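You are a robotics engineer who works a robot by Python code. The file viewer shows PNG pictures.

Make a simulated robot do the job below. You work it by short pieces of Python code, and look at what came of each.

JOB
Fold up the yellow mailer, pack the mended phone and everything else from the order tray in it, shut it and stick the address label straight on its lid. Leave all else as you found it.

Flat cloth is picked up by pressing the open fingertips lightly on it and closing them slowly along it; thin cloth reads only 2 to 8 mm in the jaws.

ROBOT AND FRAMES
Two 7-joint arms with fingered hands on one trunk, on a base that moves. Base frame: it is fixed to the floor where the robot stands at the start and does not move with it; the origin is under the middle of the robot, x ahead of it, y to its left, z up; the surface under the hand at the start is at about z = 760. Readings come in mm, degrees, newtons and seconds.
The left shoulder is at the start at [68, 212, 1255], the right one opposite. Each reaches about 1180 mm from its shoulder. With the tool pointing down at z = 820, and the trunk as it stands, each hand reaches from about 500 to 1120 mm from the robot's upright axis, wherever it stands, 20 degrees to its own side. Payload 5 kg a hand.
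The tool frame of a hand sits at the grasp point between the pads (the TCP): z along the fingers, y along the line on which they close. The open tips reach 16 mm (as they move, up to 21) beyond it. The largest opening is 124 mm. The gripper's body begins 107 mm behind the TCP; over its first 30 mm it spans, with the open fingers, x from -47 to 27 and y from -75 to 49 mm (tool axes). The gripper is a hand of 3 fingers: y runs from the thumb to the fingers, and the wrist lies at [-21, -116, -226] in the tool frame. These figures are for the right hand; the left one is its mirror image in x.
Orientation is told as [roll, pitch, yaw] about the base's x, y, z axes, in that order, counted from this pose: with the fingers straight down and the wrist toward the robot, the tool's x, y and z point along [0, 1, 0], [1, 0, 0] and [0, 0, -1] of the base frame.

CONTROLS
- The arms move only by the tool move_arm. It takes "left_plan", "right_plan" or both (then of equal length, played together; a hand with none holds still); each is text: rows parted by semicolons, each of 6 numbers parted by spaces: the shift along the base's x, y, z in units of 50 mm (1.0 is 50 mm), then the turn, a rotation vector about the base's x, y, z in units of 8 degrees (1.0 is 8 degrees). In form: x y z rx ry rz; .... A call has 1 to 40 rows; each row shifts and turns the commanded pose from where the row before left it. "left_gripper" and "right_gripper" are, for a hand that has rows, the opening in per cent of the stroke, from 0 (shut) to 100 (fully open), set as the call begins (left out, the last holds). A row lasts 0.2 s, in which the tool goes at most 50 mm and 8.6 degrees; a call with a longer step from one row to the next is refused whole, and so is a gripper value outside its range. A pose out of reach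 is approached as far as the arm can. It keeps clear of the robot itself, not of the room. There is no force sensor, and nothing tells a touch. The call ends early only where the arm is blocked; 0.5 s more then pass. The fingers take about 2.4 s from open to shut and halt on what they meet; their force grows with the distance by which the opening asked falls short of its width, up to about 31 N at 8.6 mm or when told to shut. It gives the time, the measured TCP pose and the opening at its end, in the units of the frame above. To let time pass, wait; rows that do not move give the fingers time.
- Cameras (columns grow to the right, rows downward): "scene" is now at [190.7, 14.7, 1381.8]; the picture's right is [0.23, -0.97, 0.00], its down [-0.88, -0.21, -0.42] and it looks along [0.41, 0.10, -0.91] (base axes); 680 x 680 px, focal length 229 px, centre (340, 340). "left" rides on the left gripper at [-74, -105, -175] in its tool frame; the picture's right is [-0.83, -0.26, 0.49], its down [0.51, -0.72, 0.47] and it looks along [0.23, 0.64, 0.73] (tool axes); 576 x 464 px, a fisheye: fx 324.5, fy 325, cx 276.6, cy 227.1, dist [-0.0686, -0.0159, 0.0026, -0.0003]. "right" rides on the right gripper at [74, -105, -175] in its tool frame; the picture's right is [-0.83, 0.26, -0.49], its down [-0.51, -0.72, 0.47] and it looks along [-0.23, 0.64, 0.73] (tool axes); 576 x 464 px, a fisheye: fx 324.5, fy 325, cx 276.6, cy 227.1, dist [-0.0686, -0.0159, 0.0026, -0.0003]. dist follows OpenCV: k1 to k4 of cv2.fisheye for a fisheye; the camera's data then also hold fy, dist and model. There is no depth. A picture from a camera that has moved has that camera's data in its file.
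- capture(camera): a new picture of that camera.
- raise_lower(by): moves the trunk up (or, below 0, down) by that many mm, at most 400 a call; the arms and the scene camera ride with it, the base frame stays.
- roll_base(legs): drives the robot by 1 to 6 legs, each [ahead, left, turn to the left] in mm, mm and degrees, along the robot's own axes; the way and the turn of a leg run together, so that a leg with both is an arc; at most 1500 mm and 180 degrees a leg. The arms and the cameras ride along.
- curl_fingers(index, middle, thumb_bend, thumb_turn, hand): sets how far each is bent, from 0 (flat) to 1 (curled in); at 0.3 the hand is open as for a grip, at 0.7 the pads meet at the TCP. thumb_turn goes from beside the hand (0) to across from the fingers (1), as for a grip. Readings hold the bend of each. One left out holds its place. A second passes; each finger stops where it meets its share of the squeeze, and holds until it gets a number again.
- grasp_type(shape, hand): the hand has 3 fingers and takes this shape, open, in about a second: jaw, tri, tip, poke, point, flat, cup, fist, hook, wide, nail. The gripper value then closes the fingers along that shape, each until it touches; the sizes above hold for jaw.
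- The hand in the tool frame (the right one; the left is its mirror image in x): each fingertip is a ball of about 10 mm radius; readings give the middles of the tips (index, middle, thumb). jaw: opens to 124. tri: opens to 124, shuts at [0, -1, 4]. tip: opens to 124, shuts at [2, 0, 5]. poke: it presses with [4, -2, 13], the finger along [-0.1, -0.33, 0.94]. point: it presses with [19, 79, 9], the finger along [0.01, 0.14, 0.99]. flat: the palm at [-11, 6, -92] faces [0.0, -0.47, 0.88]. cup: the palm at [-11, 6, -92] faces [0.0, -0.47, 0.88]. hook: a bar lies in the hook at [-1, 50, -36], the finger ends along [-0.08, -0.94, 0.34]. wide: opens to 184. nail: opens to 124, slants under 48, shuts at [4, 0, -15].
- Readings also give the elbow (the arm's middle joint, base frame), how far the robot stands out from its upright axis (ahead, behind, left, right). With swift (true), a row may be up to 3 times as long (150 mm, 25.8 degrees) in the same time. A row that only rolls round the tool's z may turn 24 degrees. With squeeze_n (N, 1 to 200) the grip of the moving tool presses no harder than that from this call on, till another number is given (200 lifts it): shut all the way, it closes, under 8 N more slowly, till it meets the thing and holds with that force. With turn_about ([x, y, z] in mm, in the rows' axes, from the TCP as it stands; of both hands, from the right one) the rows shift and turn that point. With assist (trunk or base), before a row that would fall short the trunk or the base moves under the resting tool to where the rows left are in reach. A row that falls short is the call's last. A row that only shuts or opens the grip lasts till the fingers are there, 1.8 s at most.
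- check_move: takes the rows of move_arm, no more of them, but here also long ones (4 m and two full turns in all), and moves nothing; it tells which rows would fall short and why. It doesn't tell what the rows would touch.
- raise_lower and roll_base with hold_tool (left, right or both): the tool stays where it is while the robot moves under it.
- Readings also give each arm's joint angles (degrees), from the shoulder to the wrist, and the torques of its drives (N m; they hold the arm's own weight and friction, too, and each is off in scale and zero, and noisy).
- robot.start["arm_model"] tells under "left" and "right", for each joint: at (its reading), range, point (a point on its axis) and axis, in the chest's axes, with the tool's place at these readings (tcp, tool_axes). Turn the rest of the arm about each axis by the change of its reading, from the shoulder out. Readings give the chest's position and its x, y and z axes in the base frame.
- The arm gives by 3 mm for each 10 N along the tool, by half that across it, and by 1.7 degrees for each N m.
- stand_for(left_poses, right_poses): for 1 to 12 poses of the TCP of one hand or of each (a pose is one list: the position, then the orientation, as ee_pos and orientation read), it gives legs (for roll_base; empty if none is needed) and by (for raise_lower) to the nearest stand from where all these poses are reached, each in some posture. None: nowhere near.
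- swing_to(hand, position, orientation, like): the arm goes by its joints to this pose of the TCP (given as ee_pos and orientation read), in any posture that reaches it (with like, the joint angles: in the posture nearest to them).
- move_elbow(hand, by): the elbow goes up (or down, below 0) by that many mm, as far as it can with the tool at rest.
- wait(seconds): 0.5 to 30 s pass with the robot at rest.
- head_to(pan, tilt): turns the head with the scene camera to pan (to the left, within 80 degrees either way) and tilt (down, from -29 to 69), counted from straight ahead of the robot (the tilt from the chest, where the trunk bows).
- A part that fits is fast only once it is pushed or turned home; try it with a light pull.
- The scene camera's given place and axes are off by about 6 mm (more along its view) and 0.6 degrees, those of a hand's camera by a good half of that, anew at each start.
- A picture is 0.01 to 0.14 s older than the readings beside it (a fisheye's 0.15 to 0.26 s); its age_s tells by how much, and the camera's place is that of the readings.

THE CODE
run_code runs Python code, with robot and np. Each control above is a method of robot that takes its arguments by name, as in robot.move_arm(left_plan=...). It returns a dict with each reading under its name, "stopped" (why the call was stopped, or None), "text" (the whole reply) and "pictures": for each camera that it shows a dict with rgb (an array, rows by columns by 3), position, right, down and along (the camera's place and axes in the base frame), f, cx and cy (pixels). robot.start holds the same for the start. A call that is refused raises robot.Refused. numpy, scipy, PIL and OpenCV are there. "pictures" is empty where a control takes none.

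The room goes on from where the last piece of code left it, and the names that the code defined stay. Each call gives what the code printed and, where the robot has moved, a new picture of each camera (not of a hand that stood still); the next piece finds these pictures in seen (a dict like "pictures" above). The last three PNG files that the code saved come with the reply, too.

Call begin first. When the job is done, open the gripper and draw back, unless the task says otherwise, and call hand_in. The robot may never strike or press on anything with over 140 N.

Request:
begin()

```text
The code runs in /workdir/runs/start0.
clock: 0.0
left_ee_pos: [511.6, 313.8, 963.0]
left_orientation: [0.0, 0.0, 0.0]
left_finger_gap: 123.9
left_shape: jaw
left_bend: [0.3, 0.3, 0.3, 0.97]
left_fingertips: [[-8.8, 70.9, 3.8], [16.5, 70.5, 5.3], [0.0, -71.9, 1.8]]
left_joint angles: [28.6, 42.8, 6.2, 143.6, 39.1, -101.1, 30.7]
left_joint torques: [19.91, 15.35, 7.68, 10.38, -0.59, 1.15, -0.1]
left_elbow: [120.8, 539.1, 906.1]
right_ee_pos: [668.2, -218.8, 960.3]
right_orientation: [0.1, 0.0, 0.0]
right_finger_gap: 123.4
right_shape: jaw
right_bend: [0.3, 0.3, 0.3, 0.97]
right_fingertips: [[8.2, 70.6, 3.8], [-16.1, 72.0, 5.0], [0.1, -71.4, 2.2]]
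right_joint angles: [49.4, 16.0, -5.9, 125.0, 14.9, -109.0, 14.6]
right_joint torques: [29.56, 7.04, 5.35, 9.1, -0.24, 1.4, 0.3]
right_elbow: [286.2, -341.5, 850.2]
trunk travel left (down, up): [-448.0, 115.0]
robot x, y, heading: [1.9, -0.6, 0.0]
stands out: [764.0, 260.0, 635.0, 415.0]
chest position: [50.5, 1.1, 1263.9]
chest axes: [[0.8999, 0.0, -0.4362], [0.0, 1.0, 0.0], [0.4362, 0.0, 0.8999]]
head pan, tilt: [13.6, 65.3]
at 0 s; pictures: scene, right, left
```

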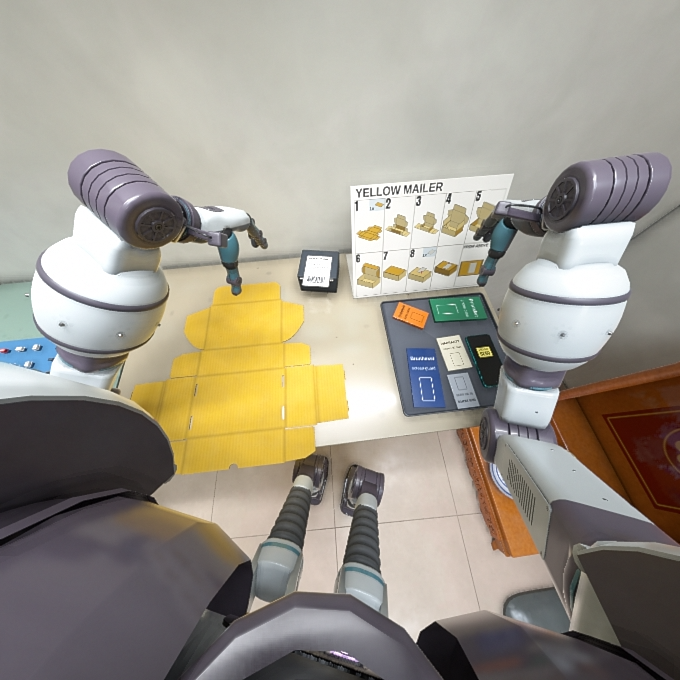

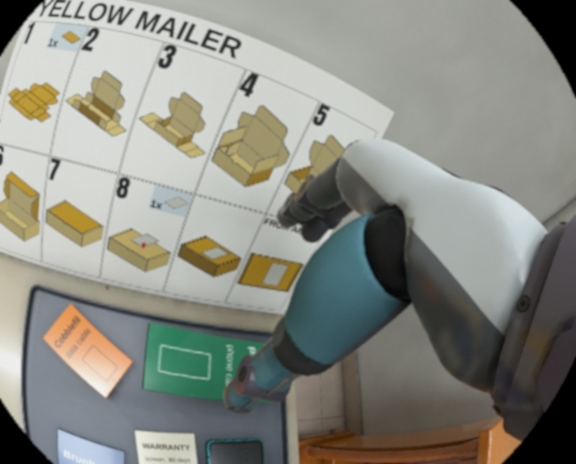

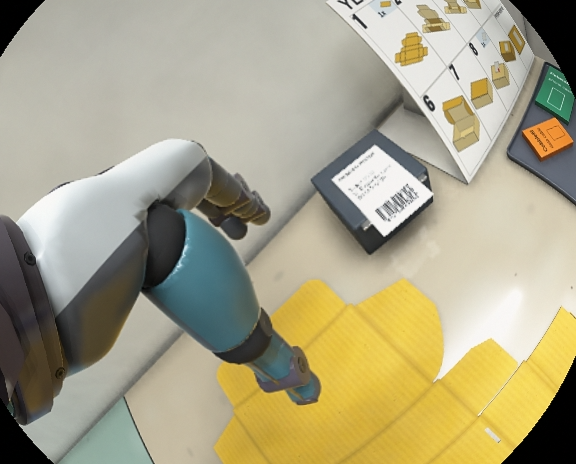

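```python
import cv2, json
from PIL import Image
print(robot.start.keys())
for k,v in robot.start.items():
    if k not in('pictures','text'): print(k, v)
for k,p in robot.start['pictures'].items():
    print(k,{a:b for a,b in p.items() if a!='rgb'})
def save(img,name,scale=1):
    im=Image.fromarray(img)
    if scale!=1: im=im.resize((int(im.width*scale),int(im.height*scale)),Image.LANCZOS)
    im.save(name)
P=robot.start['pictures']
save(P['scene']['rgb'][160:490,110:530],'a.png',3)
save(P['right']['rgb'][0:330,0:420],'b.png',3)
print([m for m in dir(robot) if not m.startswith('_')])
```

```text
dict_keys(['stopped', 'text', 'clock', 'left_ee_pos', 'left_orientation', 'left_finger_gap', 'left_shape', 'left_bend', 'left_fingertips', 'left_joint angles', 'left_joint torques', 'left_elbow', 'right_ee_pos', 'right_orientation', 'right_finger_gap', 'right_shape', 'right_bend', 'right_fingertips', 'right_joint angles', 'right_joint torques', 'right_elbow', 'trunk travel left (down, up)', 'robot x, y, heading', 'stands out', 'chest position', 'chest axes', 'head pan, tilt', 'pictures', 'arm_model'])
stopped None
clock 0.0
left_ee_pos [511.6, 313.8, 963.0]
left_orientation [0.0, 0.0, 0.0]
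left_finger_gap 123.9
left_shape jaw
left_bend [0.3, 0.3, 0.3, 0.97]
left_fingertips [[-8.8, 70.9, 3.8], [16.5, 70.5, 5.3], [0.0, -71.9, 1.8]]
left_joint angles [28.6, 42.8, 6.2, 143.6, 39.1, -101.1, 30.7]
left_joint torques [19.91, 15.35, 7.68, 10.38, -0.59, 1.15, -0.1]
left_elbow [120.8, 539.1, 906.1]
right_ee_pos [668.2, -218.8, 960.3]
right_orientation [0.1, 0.0, 0.0]
right_finger_gap 123.4
right_shape jaw
right_bend [0.3, 0.3, 0.3, 0.97]
right_fingertips [[8.2, 70.6, 3.8], [-16.1, 72.0, 5.0], [0.1, -71.4, 2.2]]
right_joint angles [49.4, 16.0, -5.9, 125.0, 14.9, -109.0, 14.6]
right_joint torques [29.56, 7.04, 5.35, 9.1, -0.24, 1.4, 0.3]
right_elbow [286.2, -341.5, 850.2]
trunk travel left (down, up) [-448.0, 115.0]
robot x, y, heading [1.9, -0.6, 0.0]
stands out [764.0, 260.0, 635.0, 415.0]
chest position [50.5, 1.1, 1263.9]
chest axes [[0.8999, 0.0, -0.4362], [0.0, 1.0, 0.0], [0.4362, 0.0, 0.8999]]
head pan, tilt [13.6, 65.3]
arm_model {'left': {'at': [28.57, 42.81, 6.18, 143.62, 39.11, -101.07, 30.66], 'range': [[-66.0, 170.0], [-23.0, 147.0], [-147.0, 147.0], [2.0, 144.0], [-164.0, 164.0], [-115.0, 115.0], [-172.0, 172.0]], 'point': [[20.0, 127.9, 0.0], [20.0, 211.7, 0.0], [70.3, 309.3, -92.5], [217.9, 539.7, -288.8], [280.0, 485.8, -168.4], [344.4, 335.5, 83.5], [393.4, 335.5, 58.4]], 'axis': [[0.0, -1.0, 0.0], [0.8782, 0.0, 0.4782], [-0.3508, -0.6796, 0.6443], [0.4177, -0.7293, -0.5419], [-0.2147, 0.5003, -0.8388], [-0.2328, -0.8603, -0.4535], [-0.8897, 0.0001, 0.4566]], 'slides': [False, False, False, False, False, False, False], 'tcp': [546.9, 314.2, -69.0], 'tool_axes': [[0.0, 1.0, -0.0002], [0.9001, 0.0001, 0.4358], [0.4358, -0.0002, -0.9001]]}, 'right': {'at': [49.45, 15.97, -5.86, 124.99, 14.86, -108.95, 14.59], 'range': [[-66.0, 170.0], [-23.0, 147.0], [-147.0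, 147.0], [2.0, 144.0], [-164.0, 164.0], [-115.0, 115.0], [-172.0, 172.0]], 'point': [[20.0, -128.0, 0.0], [20.0, -211.7, 0.0], [124.8, -251.2, -89.7], [393.4, -339.8, -272.6], [446.8, -312.3, -139.7], [485.4, -240.7, 149.4], [534.4, -240.7, 124.3]], 'axis': [[0.0, -1.0, 0.0], [-0.6502, 0.0, -0.7598], [0.7305, -0.2751, -0.6251], [-0.1416, -0.9564, 0.2555], [0.1285, 0.2382, 0.9627], [0.1149, -0.9678, 0.2241], [0.8899, 0.0, -0.4561]], 'slides': [False, False, False, False, False, False, False], 'tcp': [688.0, -219.4, -3.0], 'tool_axes': [[0.0, 1.0, 0.0001], [0.8998, -0.0001, 0.4362], [0.4362, 0.0001, -0.8998]]}}
scene {'position': array([ 190.7,   14.7, 1381.8]), 'right': array([ 0.2344, -0.9721,  0.    ]), 'down': array([-0.8832, -0.2129, -0.4179]), 'along': array([ 0.4062,  0.0979, -0.9085]), 'f': 228.8, 'cx': 340.0, 'cy': 340.0, 'age_s': 0.044}
right {'position': array([ 561.8, -145.2, 1135.2]), 'right': array([ 0.2612, -0.8304,  0.4922]), 'down': array([-0.722 , -0.5065, -0.4713]), 'along': array([ 0.6407, -0.2322, -0.7318]), 'f': 324.5, 'cx': 276.6, 'cy': 227.1, 'fy': 325.0, 'dist': array([-0.0686, -0.0159,  0.0026, -0.0003]), 'model': 'fisheye', 'age_s': 0.208}
left {'position': array([ 407.8,  241.3, 1139.4]), 'right': array([-0.2603, -0.8309, -0.4916]), 'down': array([-0.7211,  0.506 , -0.4733]), 'along': array([ 0.6421,  0.2313, -0.731 ]), 'f': 324.5, 'cx': 276.6, 'cy': 227.1, 'fy': 325.0, 'dist': array([-0.0686, -0.0159,  0.0026, -0.0003]), 'model': 'fisheye', 'age_s': 0.254}
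['Refused', 'start']
at 0 s; pictures: a.png, b.png
```

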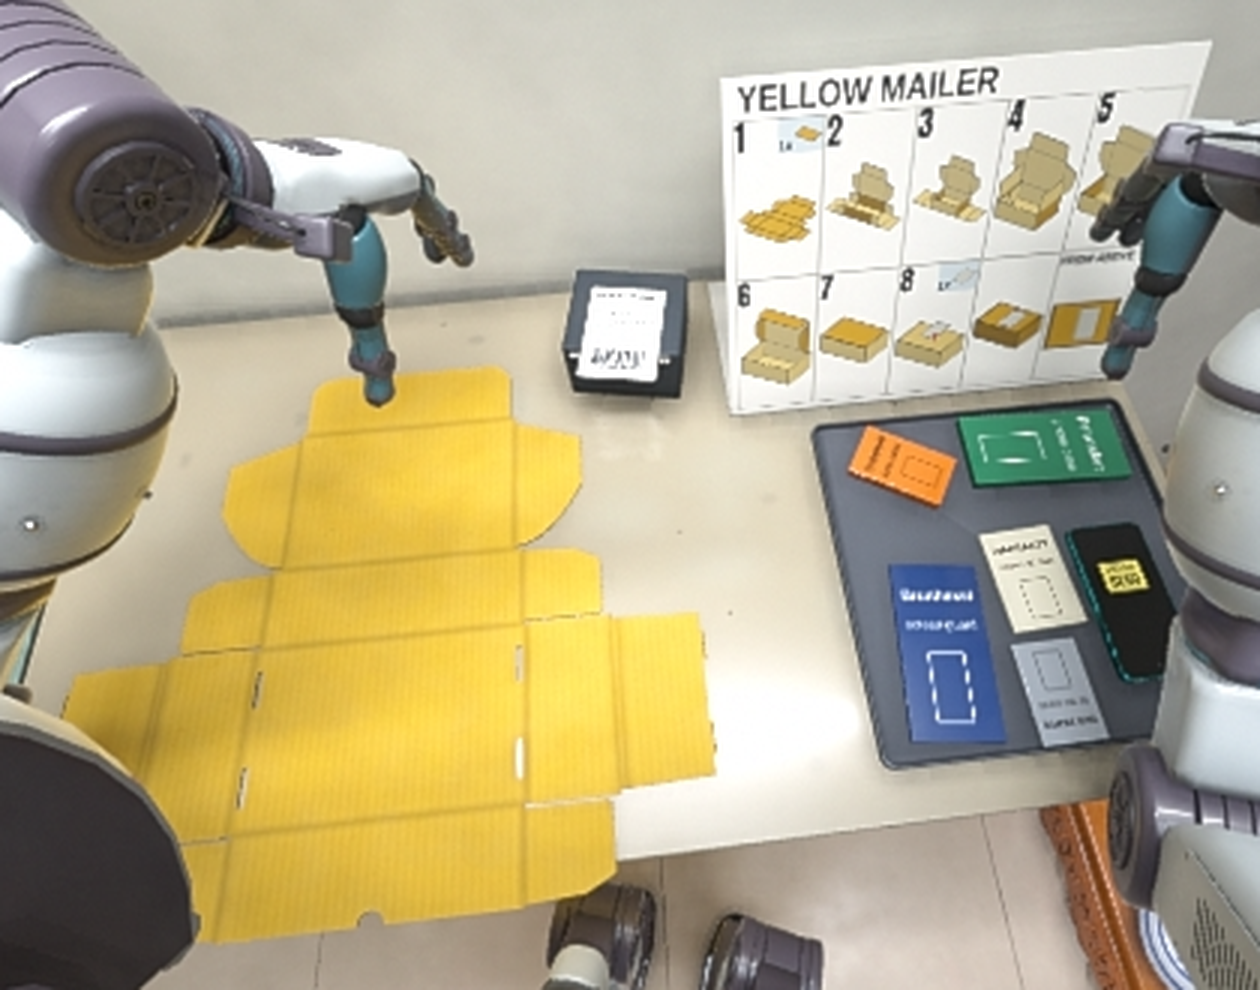

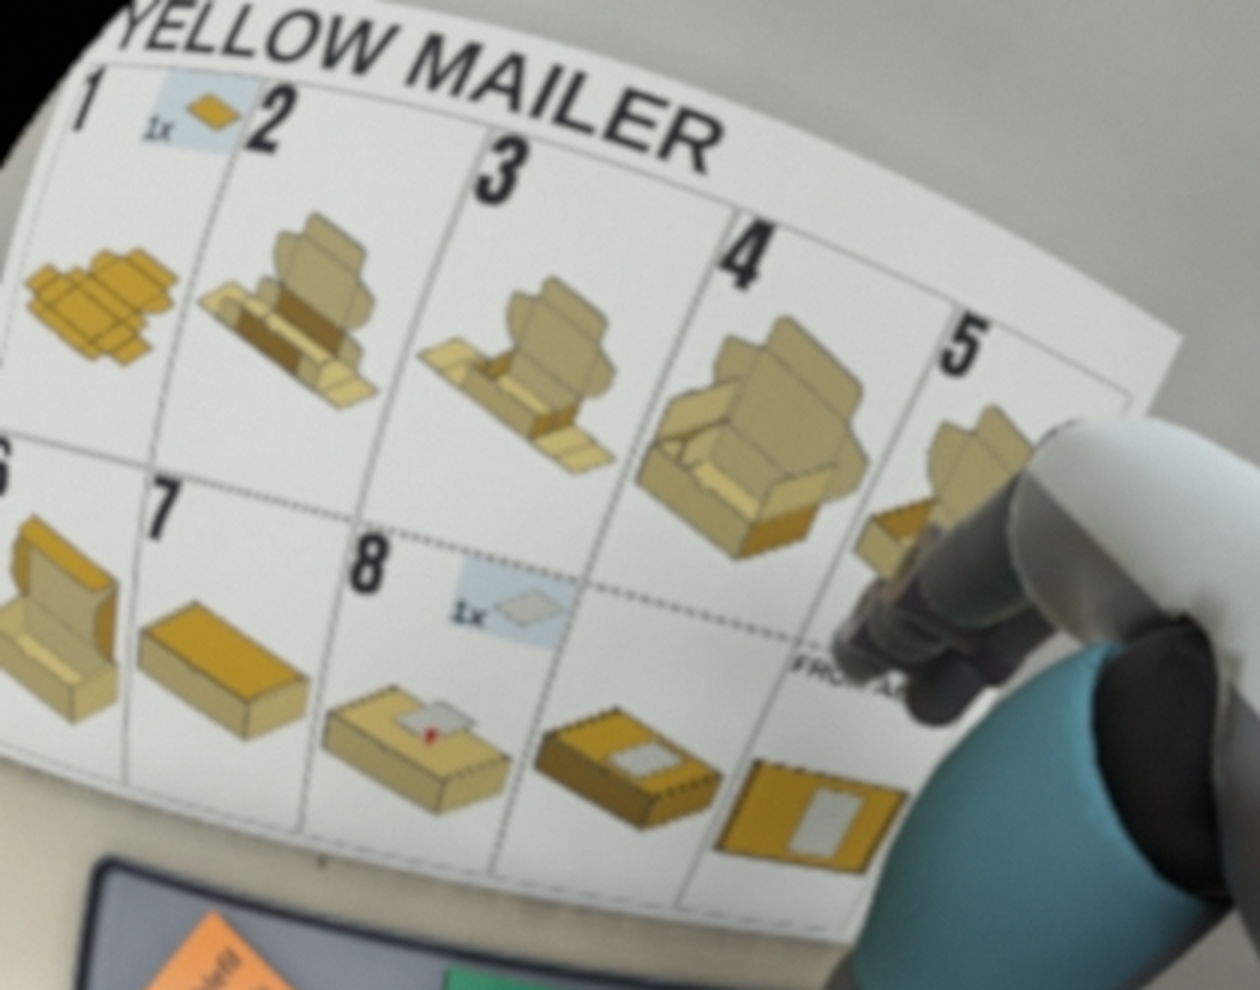

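```python
lib = r'''
import numpy as np, cv2
from PIL import Image, ImageDraw
from scipy.spatial.transform import Rotation as Rot
def save(img,name,scale=1):
    im=Image.fromarray(img) if isinstance(img,np.ndarray) else img
    if scale!=1: im=im.resize((int(im.width*scale),int(im.height*scale)),Image.BICUBIC)
    im.save(name)
def proj(p,X):
    X=np.asarray(X,float); d=X-p['position']
    x=d@p['right']; y=d@p['down']; z=d@p['along']
    if p.get('model')=='fisheye':
        r=np.hypot(x,y); th=np.arctan2(r,z); k=p['dist']
        td=th*(1+k[0]*th**2+k[1]*th**4+k[2]*th**6+k[3]*th**8)
        td=np.where(th>1.45,1e3,td)
        s=td/np.maximum(r,1e-9)
        return np.stack([p['cx']+p['f']*x*s,p['cy']+p['fy']*y*s],-1)
    z=np.where(z<1e-3,1e-3,z)
    return np.stack([p['cx']+p['f']*x/z,p['cy']+p['f']*y/z],-1)
def ray(p,uv):
    u,v=uv
    if p.get('model')=='fisheye':
        a=(u-p['cx'])/p['f']; b=(v-p['cy'])/p['fy']; td=np.hypot(a,b); k=p['dist']; th=td
        for i in range(30):
            th=td/(1+k[0]*th**2+k[1]*th**4+k[2]*th**6+k[3]*th**8)
        s=np.sin(th)/max(td,1e-9)
        d=a*s*p['right']+b*s*p['down']+np.cos(th)*p['along']
    else:
        d=(u-p['cx'])/p['f']*p['right']+(v-p['cy'])/p['f']*p['down']+p['along']
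    return d/np.linalg.norm(d)
def hit(p,uv,z):
    d=ray(p,uv); return p['position']+d*(z-p['position'][2])/d[2]
def tri(obs):
    A=np.zeros((3,3)); b=np.zeros(3)
    for p,uv in obs:
        d=ray(p,uv); M=np.eye(3)-np.outer(d,d); A+=M; b+=M@p['position']
    X=np.linalg.solve(A,b)
    return X,[np.round(proj(p,X)-uv,1) for p,uv in obs]
def ortho(p,z,x0,x1,y0,y1,s=2,grid=50):
    # picture: up = +x, left = +y
    xs=x1-np.arange(int((x1-x0)*s))/s; ys=y1-np.arange(int((y1-y0)*s))/s
    X=np.stack(np.broadcast_arrays(xs[:,None],ys[None,:],z),-1)
    uv=proj(p,X).astype(np.float32)
    im=Image.fromarray(cv2.remap(p['rgb'],uv[...,0],uv[...,1],cv2.INTER_CUBIC))
    if grid:
        d=ImageDraw.Draw(im,'RGBA')
        for x in range(int(np.ceil(x0/grid))*grid,int(x1)+1,grid):
            d.line([(0,(x1-x)*s),(im.width,(x1-x)*s)],fill=(0,0,255,70)); d.text((2,(x1-x)*s),str(x),fill=(255,0,0,255))
        for y in range(int(np.ceil(y0/grid))*grid,int(y1)+1,grid):
            d.line([((y1-y)*s,0),((y1-y)*s,im.height)],fill=(0,0,255,70)); d.text(((y1-y)*s+2,2),str(y),fill=(255,0,0,255))
    return im
R0=np.array([[0,1,0],[1,0,0],[0,0,-1.]]).T
def ori2R(o): return Rot.from_euler('xyz',o,degrees=True).as_matrix()@R0
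def R2ori(R): return Rot.from_matrix(R@R0.T).as_euler('xyz',degrees=True)
'''
open('lib.py','w').write(lib); exec(lib)
ortho(P['scene'],760,100,850,-500,700,1.2).save('a.png')
ortho(P['left'],760,300,850,-300,500,1.6).save('b.png')
ortho(P['right'],760,300,850,-500,0,2).save('c.png')
```

```text
at 0 s; pictures: a.png, b.png, c.png
```

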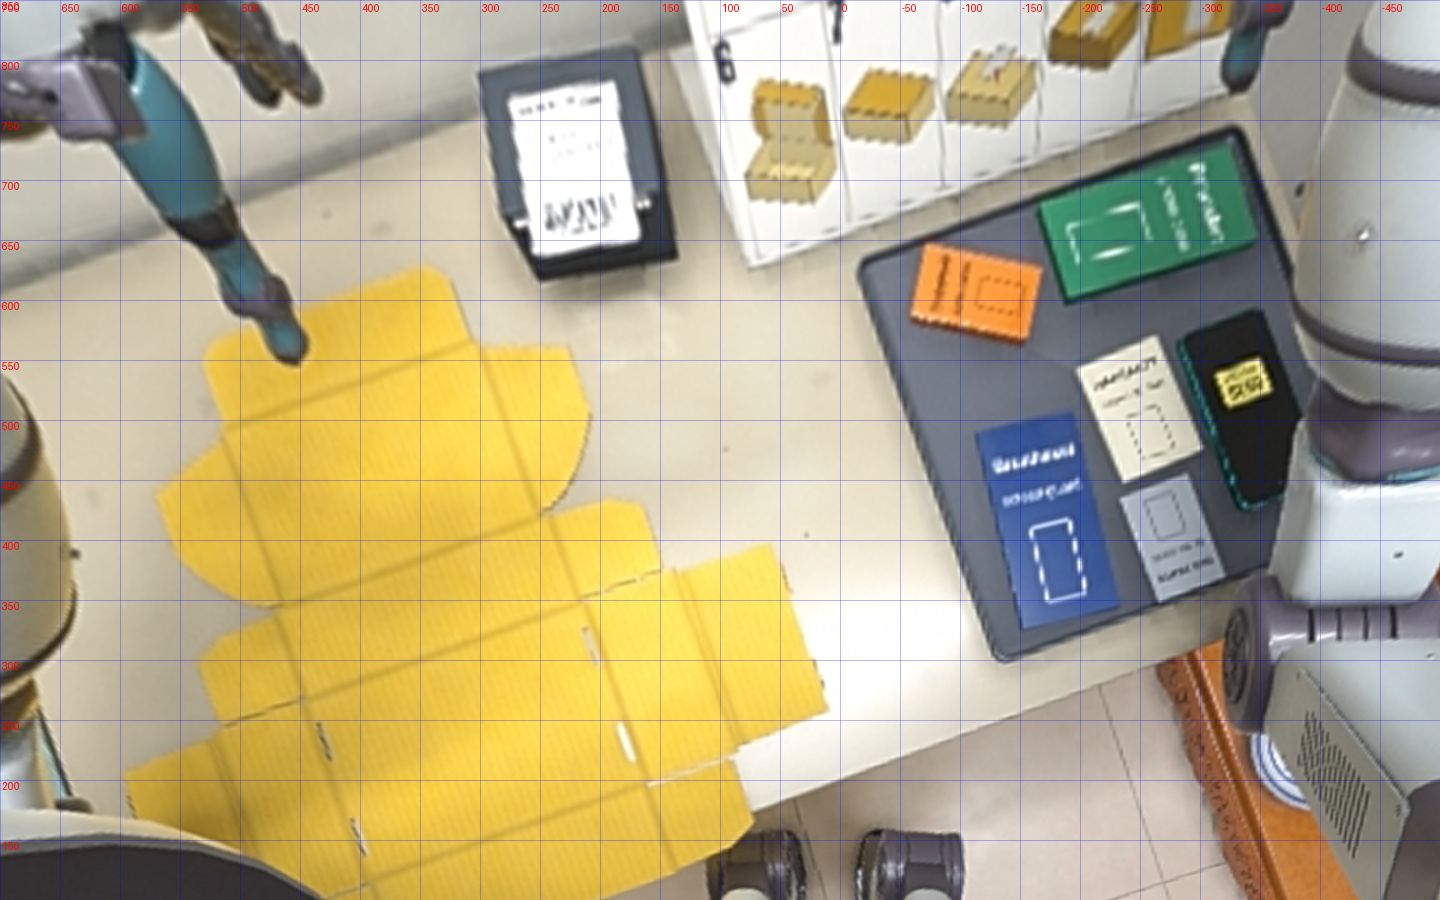

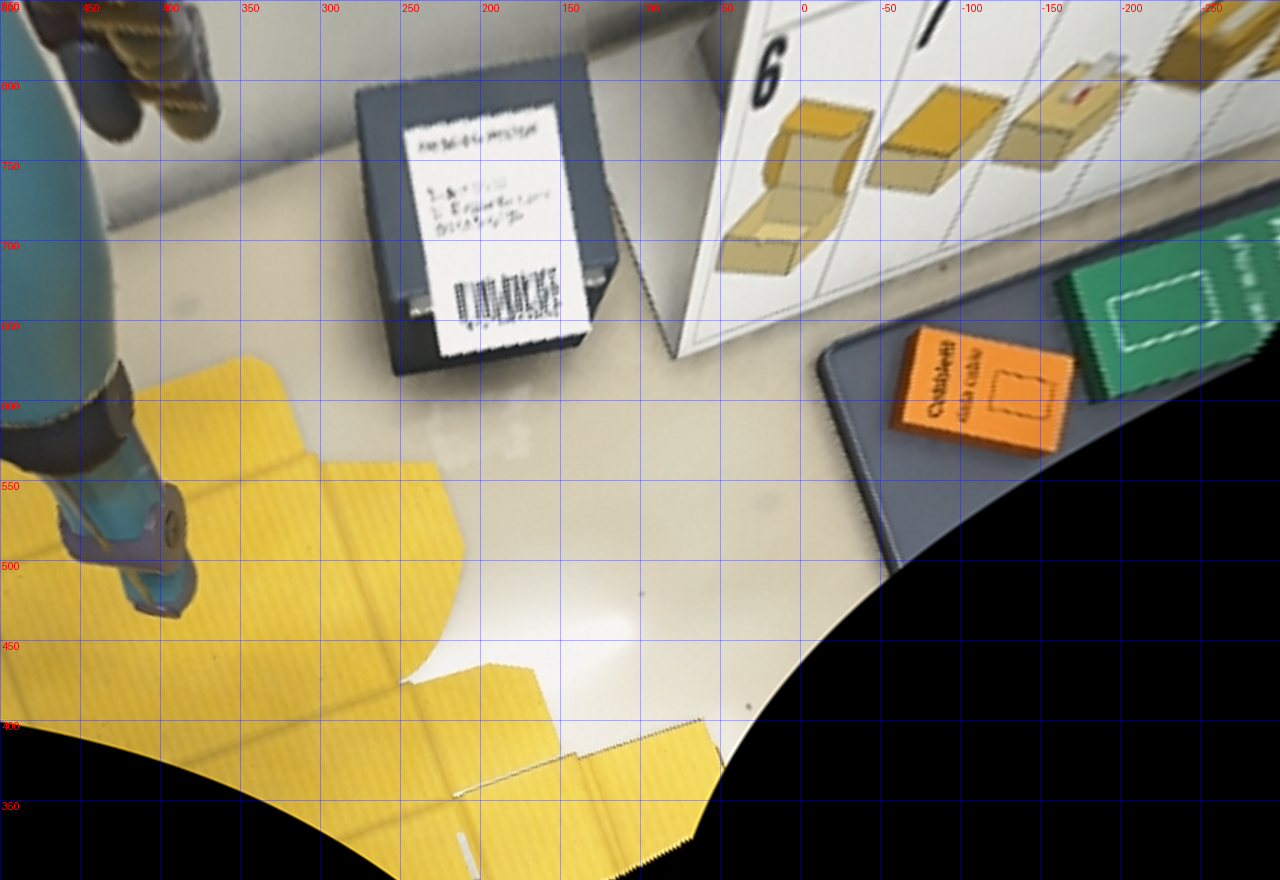

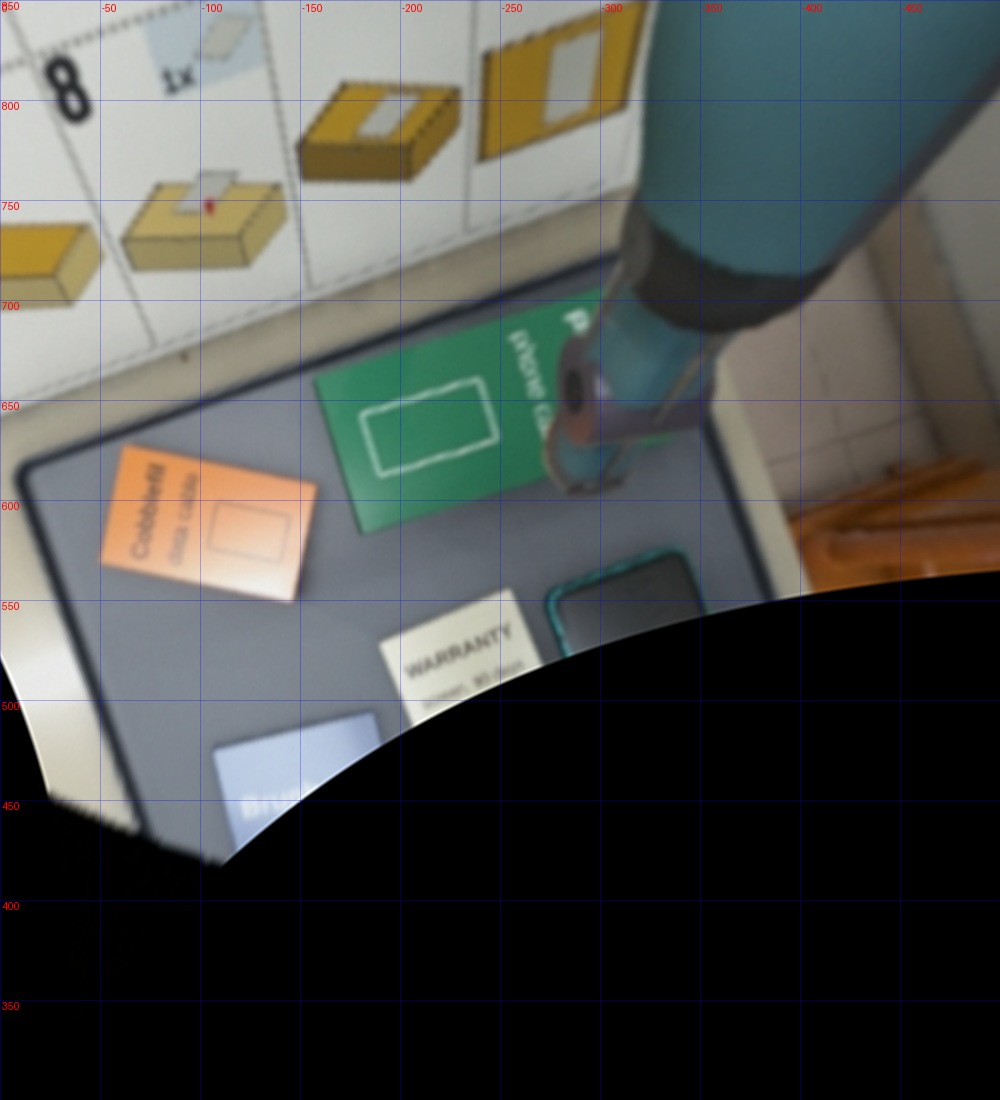

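```python
views=[]
for pan,tilt in [(80,45),(-80,45),(0,30)]:
    r=robot.head_to(pan=pan,tilt=tilt)
    p=r['pictures'].get('scene') or robot.capture(camera='scene')['pictures']['scene']
    views.append(p)
print(r['text'])
for n,p in zip('abc',views): save(p['rgb'],n+'.png',1.4)
```

```text
clock: 6.6
left_ee_pos: [511.6, 313.7, 963.0]
left_orientation: [0.0, 0.0, 0.0]
left_finger_gap: 123.9
left_shape: jaw
left_bend: [0.3, 0.3, 0.3, 0.97]
left_fingertips: [[-8.8, 70.9, 3.8], [16.5, 70.5, 5.3], [0.0, -71.9, 1.8]]
left_joint angles: [28.6, 42.8, 6.2, 143.6, 39.1, -101.1, 30.7]
left_joint torques: [20.2, 14.88, 8.17, 9.8, -0.52, 1.21, 0.02]
left_elbow: [120.8, 539.1, 906.1]
right_ee_pos: [668.2, -218.8, 960.3]
right_orientation: [0.1, 0.0, 0.0]
right_finger_gap: 123.5
right_shape: jaw
right_bend: [0.3, 0.3, 0.3, 0.97]
right_fingertips: [[8.2, 70.6, 3.8], [-16.1, 72.0, 5.0], [0.1, -71.4, 2.2]]
right_joint angles: [49.4, 16.0, -5.9, 125.0, 14.9, -109.0, 14.6]
right_joint torques: [28.87, 7.23, 4.73, 8.83, -0.25, 1.31, 0.41]
right_elbow: [286.2, -341.5, 850.2]
trunk travel left (down, up): [-448.0, 115.0]
robot x, y, heading: [1.9, -0.6, 0.0]
stands out: [764.0, 260.0, 635.0, 415.0]
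chest position: [50.5, 1.1, 1263.9]
chest axes: [[0.8999, 0.0, -0.4362], [0.0, 1.0, 0.0], [0.4362, 0.0, 0.8999]]
head pan, tilt: [0.0, 30.0]
at 7 s; pictures: scene, a.png, b.png, c.png
```

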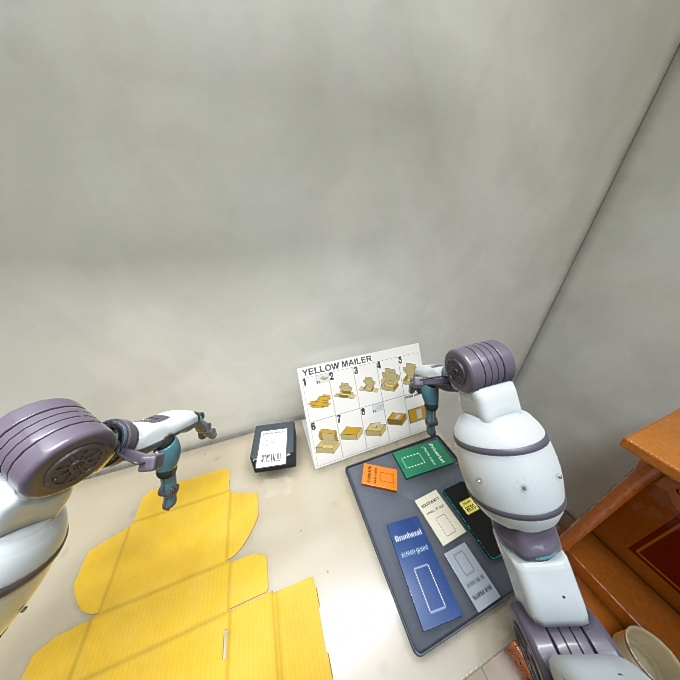

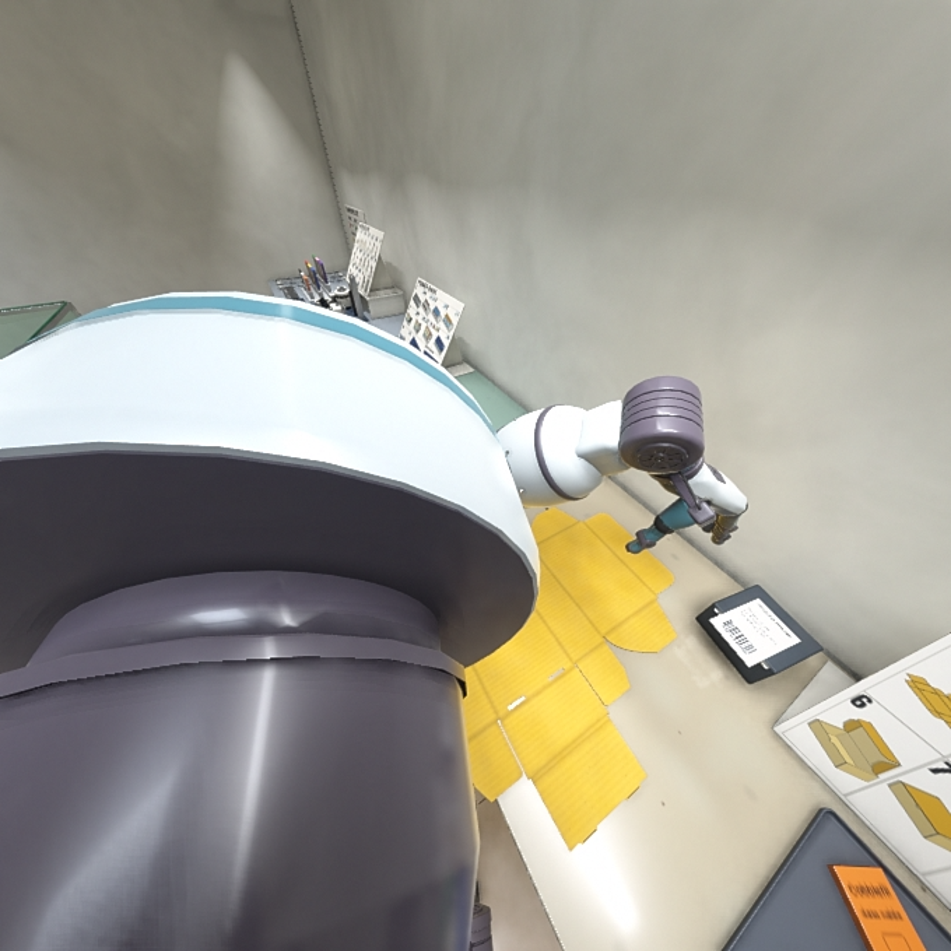

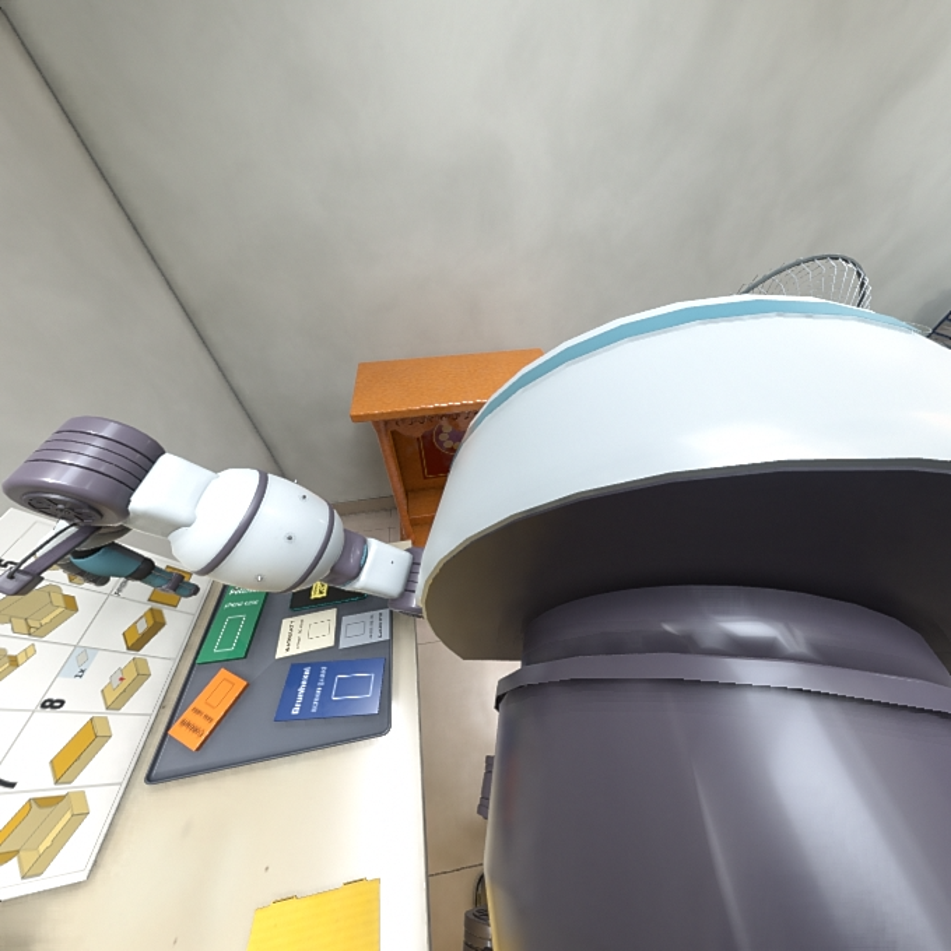

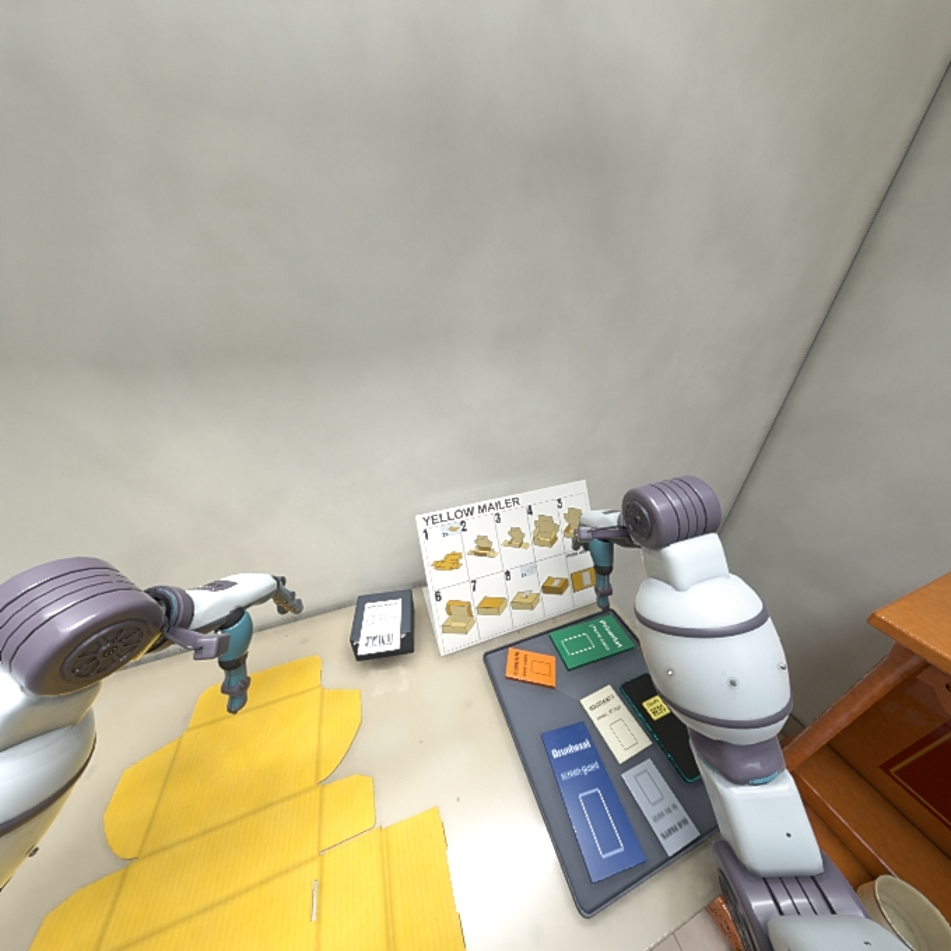

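```python
import time
r=robot.head_to(pan=0,tilt=45)
r=robot.raise_lower(by=60)
r=robot.roll_base(legs=[[-300,0,0]])
print(r['stopped'],r['robot x, y, heading'],r['left_ee_pos'],r['right_ee_pos'])
```

```text
None [-307.0, 0.9, 0.0] [208.9, 313.1, 1023.5] [362.4, -220.4, 1021.9]
at 12 s; pictures: scene, right, left
```

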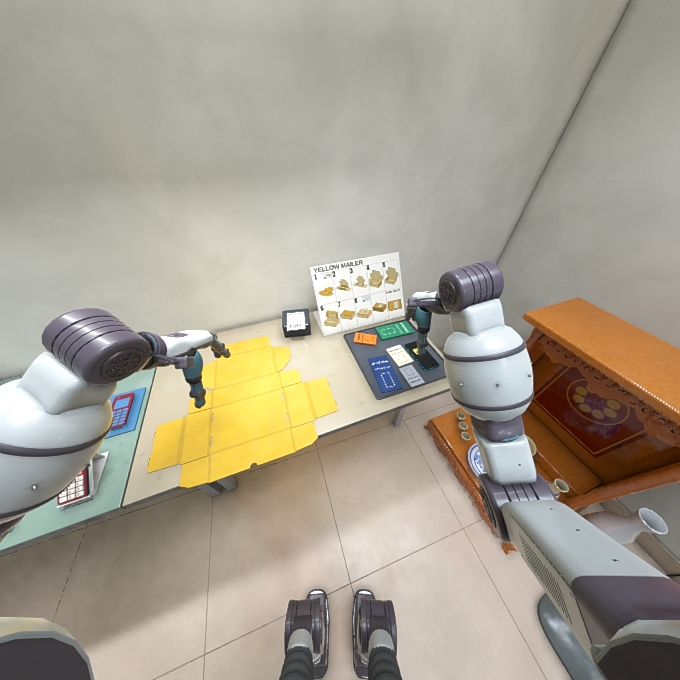

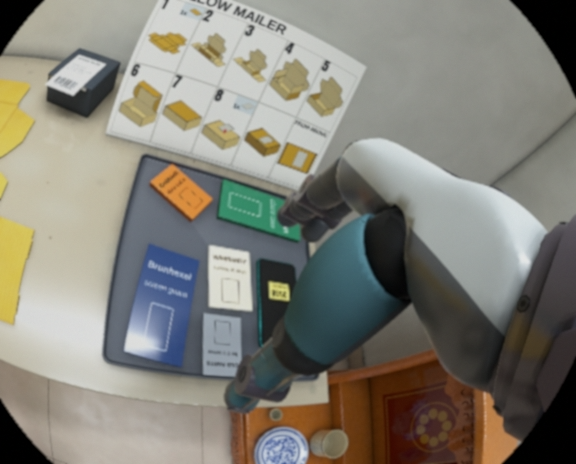

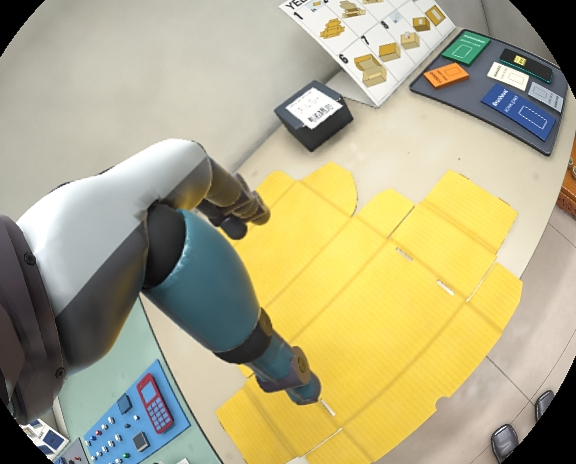

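```python
S1=dict(seen)
lib2=r'''
TH=np.radians(19.0)
RT=np.array([[np.cos(TH),np.sin(TH),0],[-np.sin(TH),np.cos(TH),0],[0,0,1]])  # base -> table
def T(p):
    q=dict(p)
    for k in('position','right','down','along'): q[k]=RT@np.array(p[k])
    return q
def cap(c): return T(robot.capture(camera=c)['pictures'][c])
'''
open('lib.py','a').write(lib2); exec(lib2)
r=robot.roll_base(legs=[[-60,100,0],[0,0,19]])
print(r['stopped'],r['robot x, y, heading'],RT@r['left_ee_pos'],RT@r['right_ee_pos'])
r=robot.head_to(pan=0,tilt=40)
sc=cap('scene')
ortho(T(P['scene']),760,50,850,-620,600,1.2).save('a.png')
```

```text
None [-364.5, 100.9, 18.8] [ 200.44443258  526.84493871 1021.7       ] [ 354.37155039   -7.47959039 1021.        ]
at 16 s; pictures: scene, right, left, a.png
```

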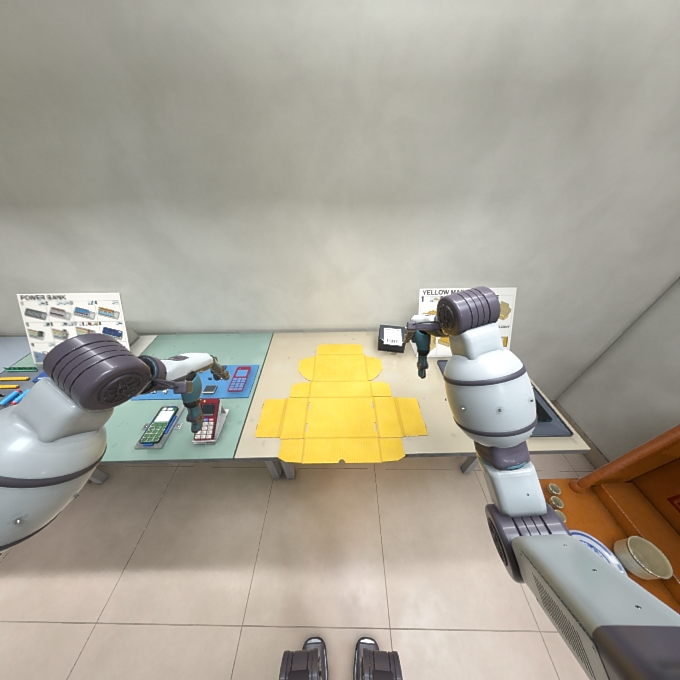

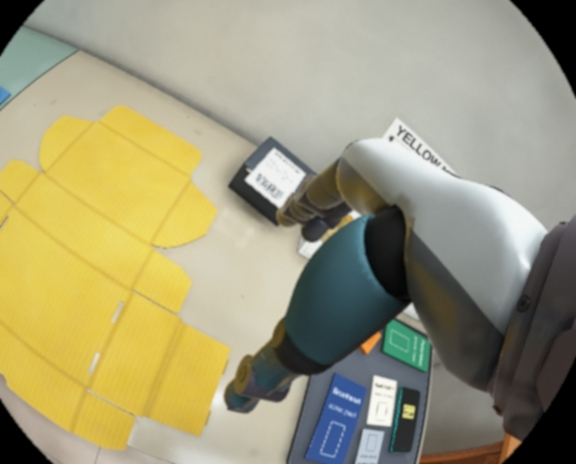

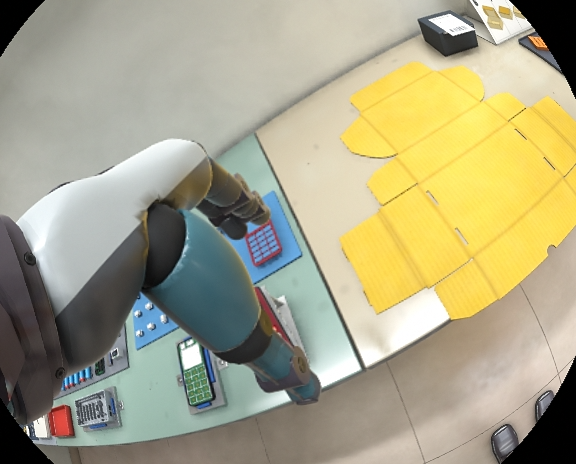

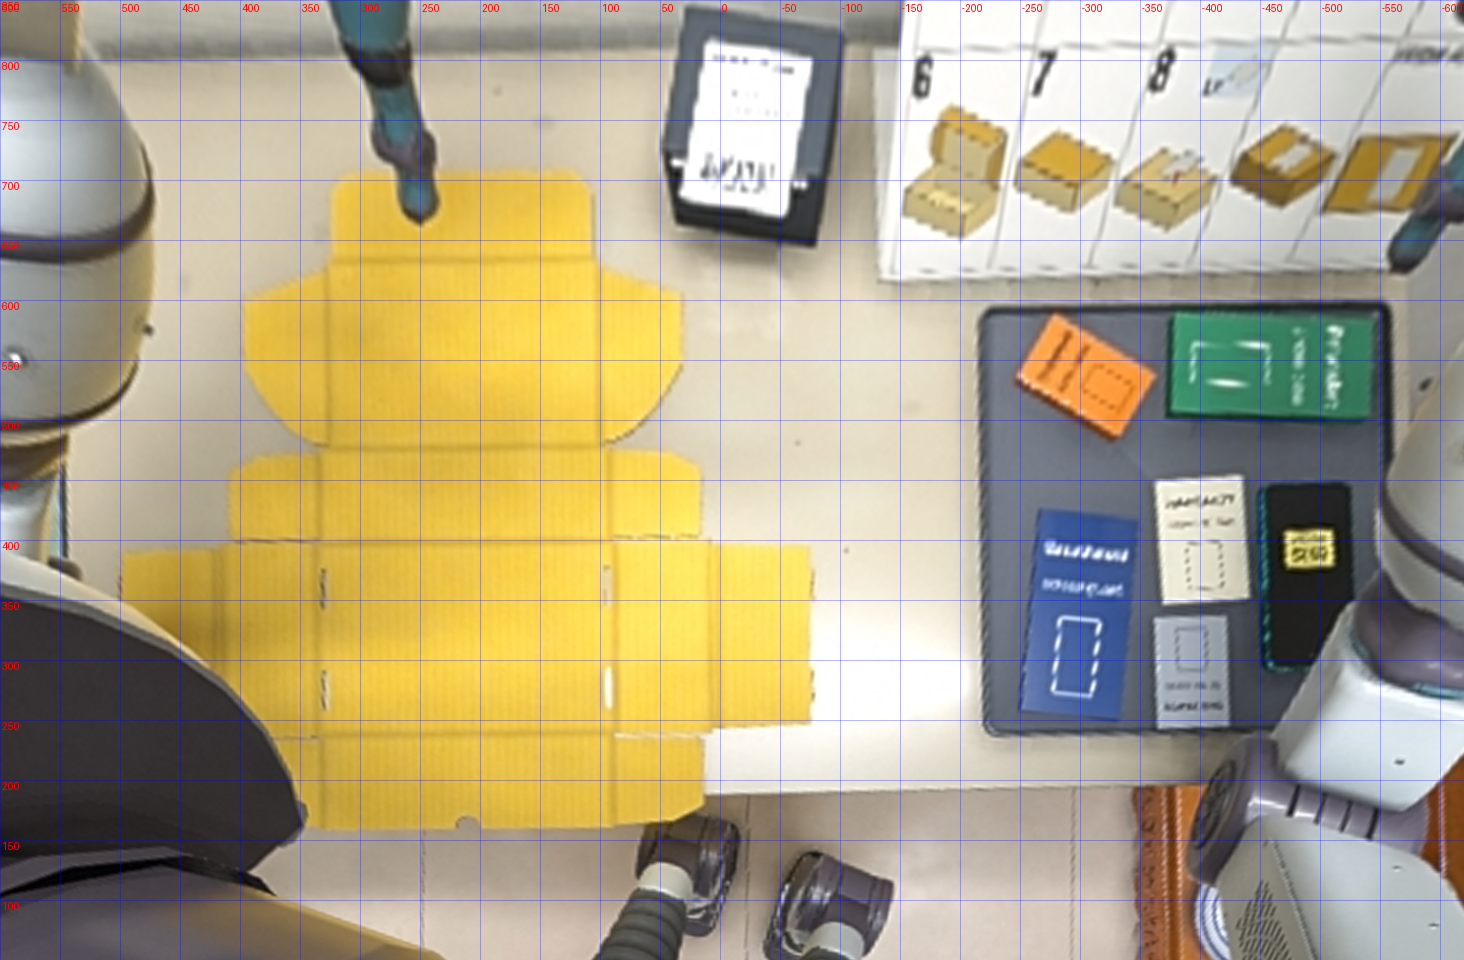

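```python
lib3=r'''
from scipy.spatial.transform import Slerp
np.set_printoptions(precision=1,suppress=True,linewidth=160)
def Rx(a): return Rot.from_euler('x',a,degrees=True).as_matrix()
def Ry(a): return Rot.from_euler('y',a,degrees=True).as_matrix()
def Rz(a): return Rot.from_euler('z',a,degrees=True).as_matrix()
def O(yaw=0,fwd=0,side=0):
    # hand turned by yaw; fwd>0: fingers tilt toward the finger side (wrist goes down/back); side>0 fingers tilt to hand's left
    return Rz(yaw)@Ry(-fwd)@Rx(side)@R0
class St: pass
st=St(); st.cmd={}; st.r=None
def meas(h,r=None):
    r=r or st.r
    return RT@np.array(r[h+'_ee_pos']), RT@ori2R(r[h+'_orientation'])
def sync(*hs):
    for h in hs or ('left','right'): st.cmd[h]=meas(h)
def upd(r):
    st.r=r; return r
def tips(h):
    p,R=meas(h); return np.array([p+R@np.array(t) for t in st.r[h+'_fingertips']])
def show(*hs):
    for h in hs or ('left','right'):
        p,R=meas(h); c=st.cmd[h]
        print(h,'pos',p,'err',p-c[0],'rerr',np.degrees(Rot.from_matrix(R@c[1].T).as_rotvec()),'gap',st.r[h+'_finger_gap'],'tips',tips(h).round(1).tolist(),'q',st.r[h+'_joint angles'],'elb',RT@np.array(st.r[h+'_elbow']))
def interp(a,b,n):
    s=Slerp([0,1],Rot.from_matrix([a[1],b[1]]))
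    return [(a[0]+(b[0]-a[0])*t,s(t).as_matrix()) for t in np.arange(1,n+1)/n]
def nsteps(a,b,v,w):
    return max(1,int(np.ceil(np.linalg.norm(b[0]-a[0])/v-1e-6)),int(np.ceil(np.degrees(Rot.from_matrix(b[1]@a[1].T).magnitude())/w-1e-6)))
def rowsof(c,poses):
    out=[]
    for p,R in poses:
        d=RT.T@(p-c[0])/50; w=RT.T@np.degrees(Rot.from_matrix(R@c[1].T).as_rotvec())/8
        out.append(' '.join('%.4f'%x for x in list(d)+list(w))); c=(p,R)
    return ';'.join(out)
def norm_wp(h,wps):
    if wps is None: return None
    if isinstance(wps,tuple): wps=[wps]
    out=[]; c=st.cmd[h]
    for w in wps:
        c=(np.array(w[0],float) if w[0] is not None else c[0], w[1] if len(w)>1 and w[1] is not None else c[1]); out.append(c)
    return out
def plan(L,R,v,w):
    W={h:x for h,x in(('left',norm_wp('left',L)),('right',norm_wp('right',R))) if x is not None}
    n=max(len(x) for x in W.values())
    for h in W: W[h]=[st.cmd[h]]+W[h]+[W[h][-1]]*(n-len(W[h]))
    out={h:[] for h in W}
    for i in range(n):
        k=max(nsteps(W[h][i],W[h][i+1],v,w) for h in W)
        for h in W: out[h]+=interp(W[h][i],W[h][i+1],k)
    return out
def chk(L=None,R=None):
    out=plan(L,R,100,20)
    return robot.check_move(**{h+'_plan':rowsof(st.cmd[h],out[h]) for h in out})
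class Stop(Exception): pass
def go(L=None,R=None,v=30,w=7,lg=None,rg=None,hold=0,**kw):
    out=plan(L,R,v,w)
    for h in out: out[h]+=[out[h][-1]]*hold
    n=len(next(iter(out.values())))
    for i in range(0,n,40):
        a={h+'_plan':rowsof(st.cmd[h],out[h][i:i+40]) for h in out}
        if lg is not None and i==0: a['left_gripper']=lg
        if rg is not None and i==0: a['right_gripper']=rg
        r=upd(robot.move_arm(**a,**kw))
        for h in out: st.cmd[h]=out[h][i:i+40][-1]
        if r['stopped']:
            print('STOPPED',r['stopped']); show(*out); sync(*out); raise Stop(r['stopped'])
    return r
def rel(h,d): return (st.cmd[h][0]+np.array(d,float),st.cmd[h][1])
def pic(r,c): return T(r['pictures'][c])
'''
open('lib.py','a').write(lib3); exec(lib3)
S2={k:T(v) for k,v in seen.items()}
upd(robot.wait(seconds=0.5)); sync(); show()
print(chk(L=([300,380,1000],O(0,10)),R=([380,-250,1000],O(0,20)))['text'])
```

```text
left pos [ 200.5  526.5 1021.7] err [0. 0. 0.] rerr [0. 0. 0.] gap 123.9 tips [[271.4, 517.6, 1017.7], [272.5, 542.1, 1016.6], [128.6, 526.6, 1020.0]] q [23.0, 49.2, 0.4, 140.4, 40.2, -95.3, 35.6] elb [-202.8  787.4 1013.4]
right pos [ 354.6   -7.9 1020.8] err [0. 0. 0.] rerr [0. 0. 0.] gap 123.5 tips [[425.2, 0.1, 1017.1], [426.5, -24.2, 1016.0], [283.2, -7.5, 1018.5]] q [43.2, 17.8, -7.9, 121.4, 16.1, -105.9, 16.4] elb [ -44.3 -140.2  922. ]
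every row is in reach
left fingertips at the last pose, as now bent (base frame): [[230.0, 471.0, 1010.0], [223.0, 495.0, 1009.0], [94.0, 434.0, 987.0]]
right fingertips at the last pose, as now bent (base frame): [[503.0, -82.0, 1020.0], [512.0, -106.0, 1020.0], [378.0, -135.0, 974.0]]
at 16 s; pictures: scene
```

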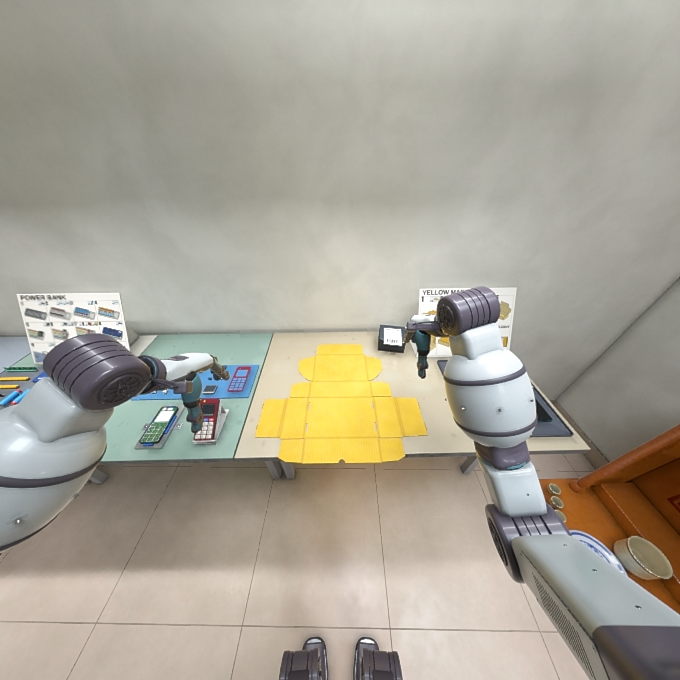

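```python
r=go(L=([300,370,960],O(0,0)),R=([480,-440,980],O(10,15)),v=40)
show()
pr=cap('right'); pl=cap('left'); S3={'left':pl,'right':pr}
save(pr['rgb'][0:400,0:420],'a.png',3)
ortho(pl,760,130,750,-100,530,2).save('b.png')
```

```text
left pos [301.6 370.3 961.5] err [1.6 0.3 1.5] rerr [ 0.2  0.1 -0.1] gap 123.9 tips [[372.5, 361.4, 957.5], [373.5, 385.9, 956.4], [229.7, 370.4, 959.8]] q [41.3, 31.8, -27.2, 127.2, 20.3, -98.4, 39.3] elb [-75.  662.3 951.9]
right pos [ 483.3 -441.3  980.4] err [ 3.3 -1.3  0.4] rerr [0.2 0.3 0.1] gap 123.6 tips [[550.0, -421.2, 994.7], [555.9, -444.8, 993.8], [415.8, -453.1, 960.2]] q [48.6, 37.3, 16.9, 73.2, 52.0, -71.2, -34.4] elb [ -51.7 -299.2 1018.4]
at 20 s; pictures: scene, right, left, a.png, b.png
```

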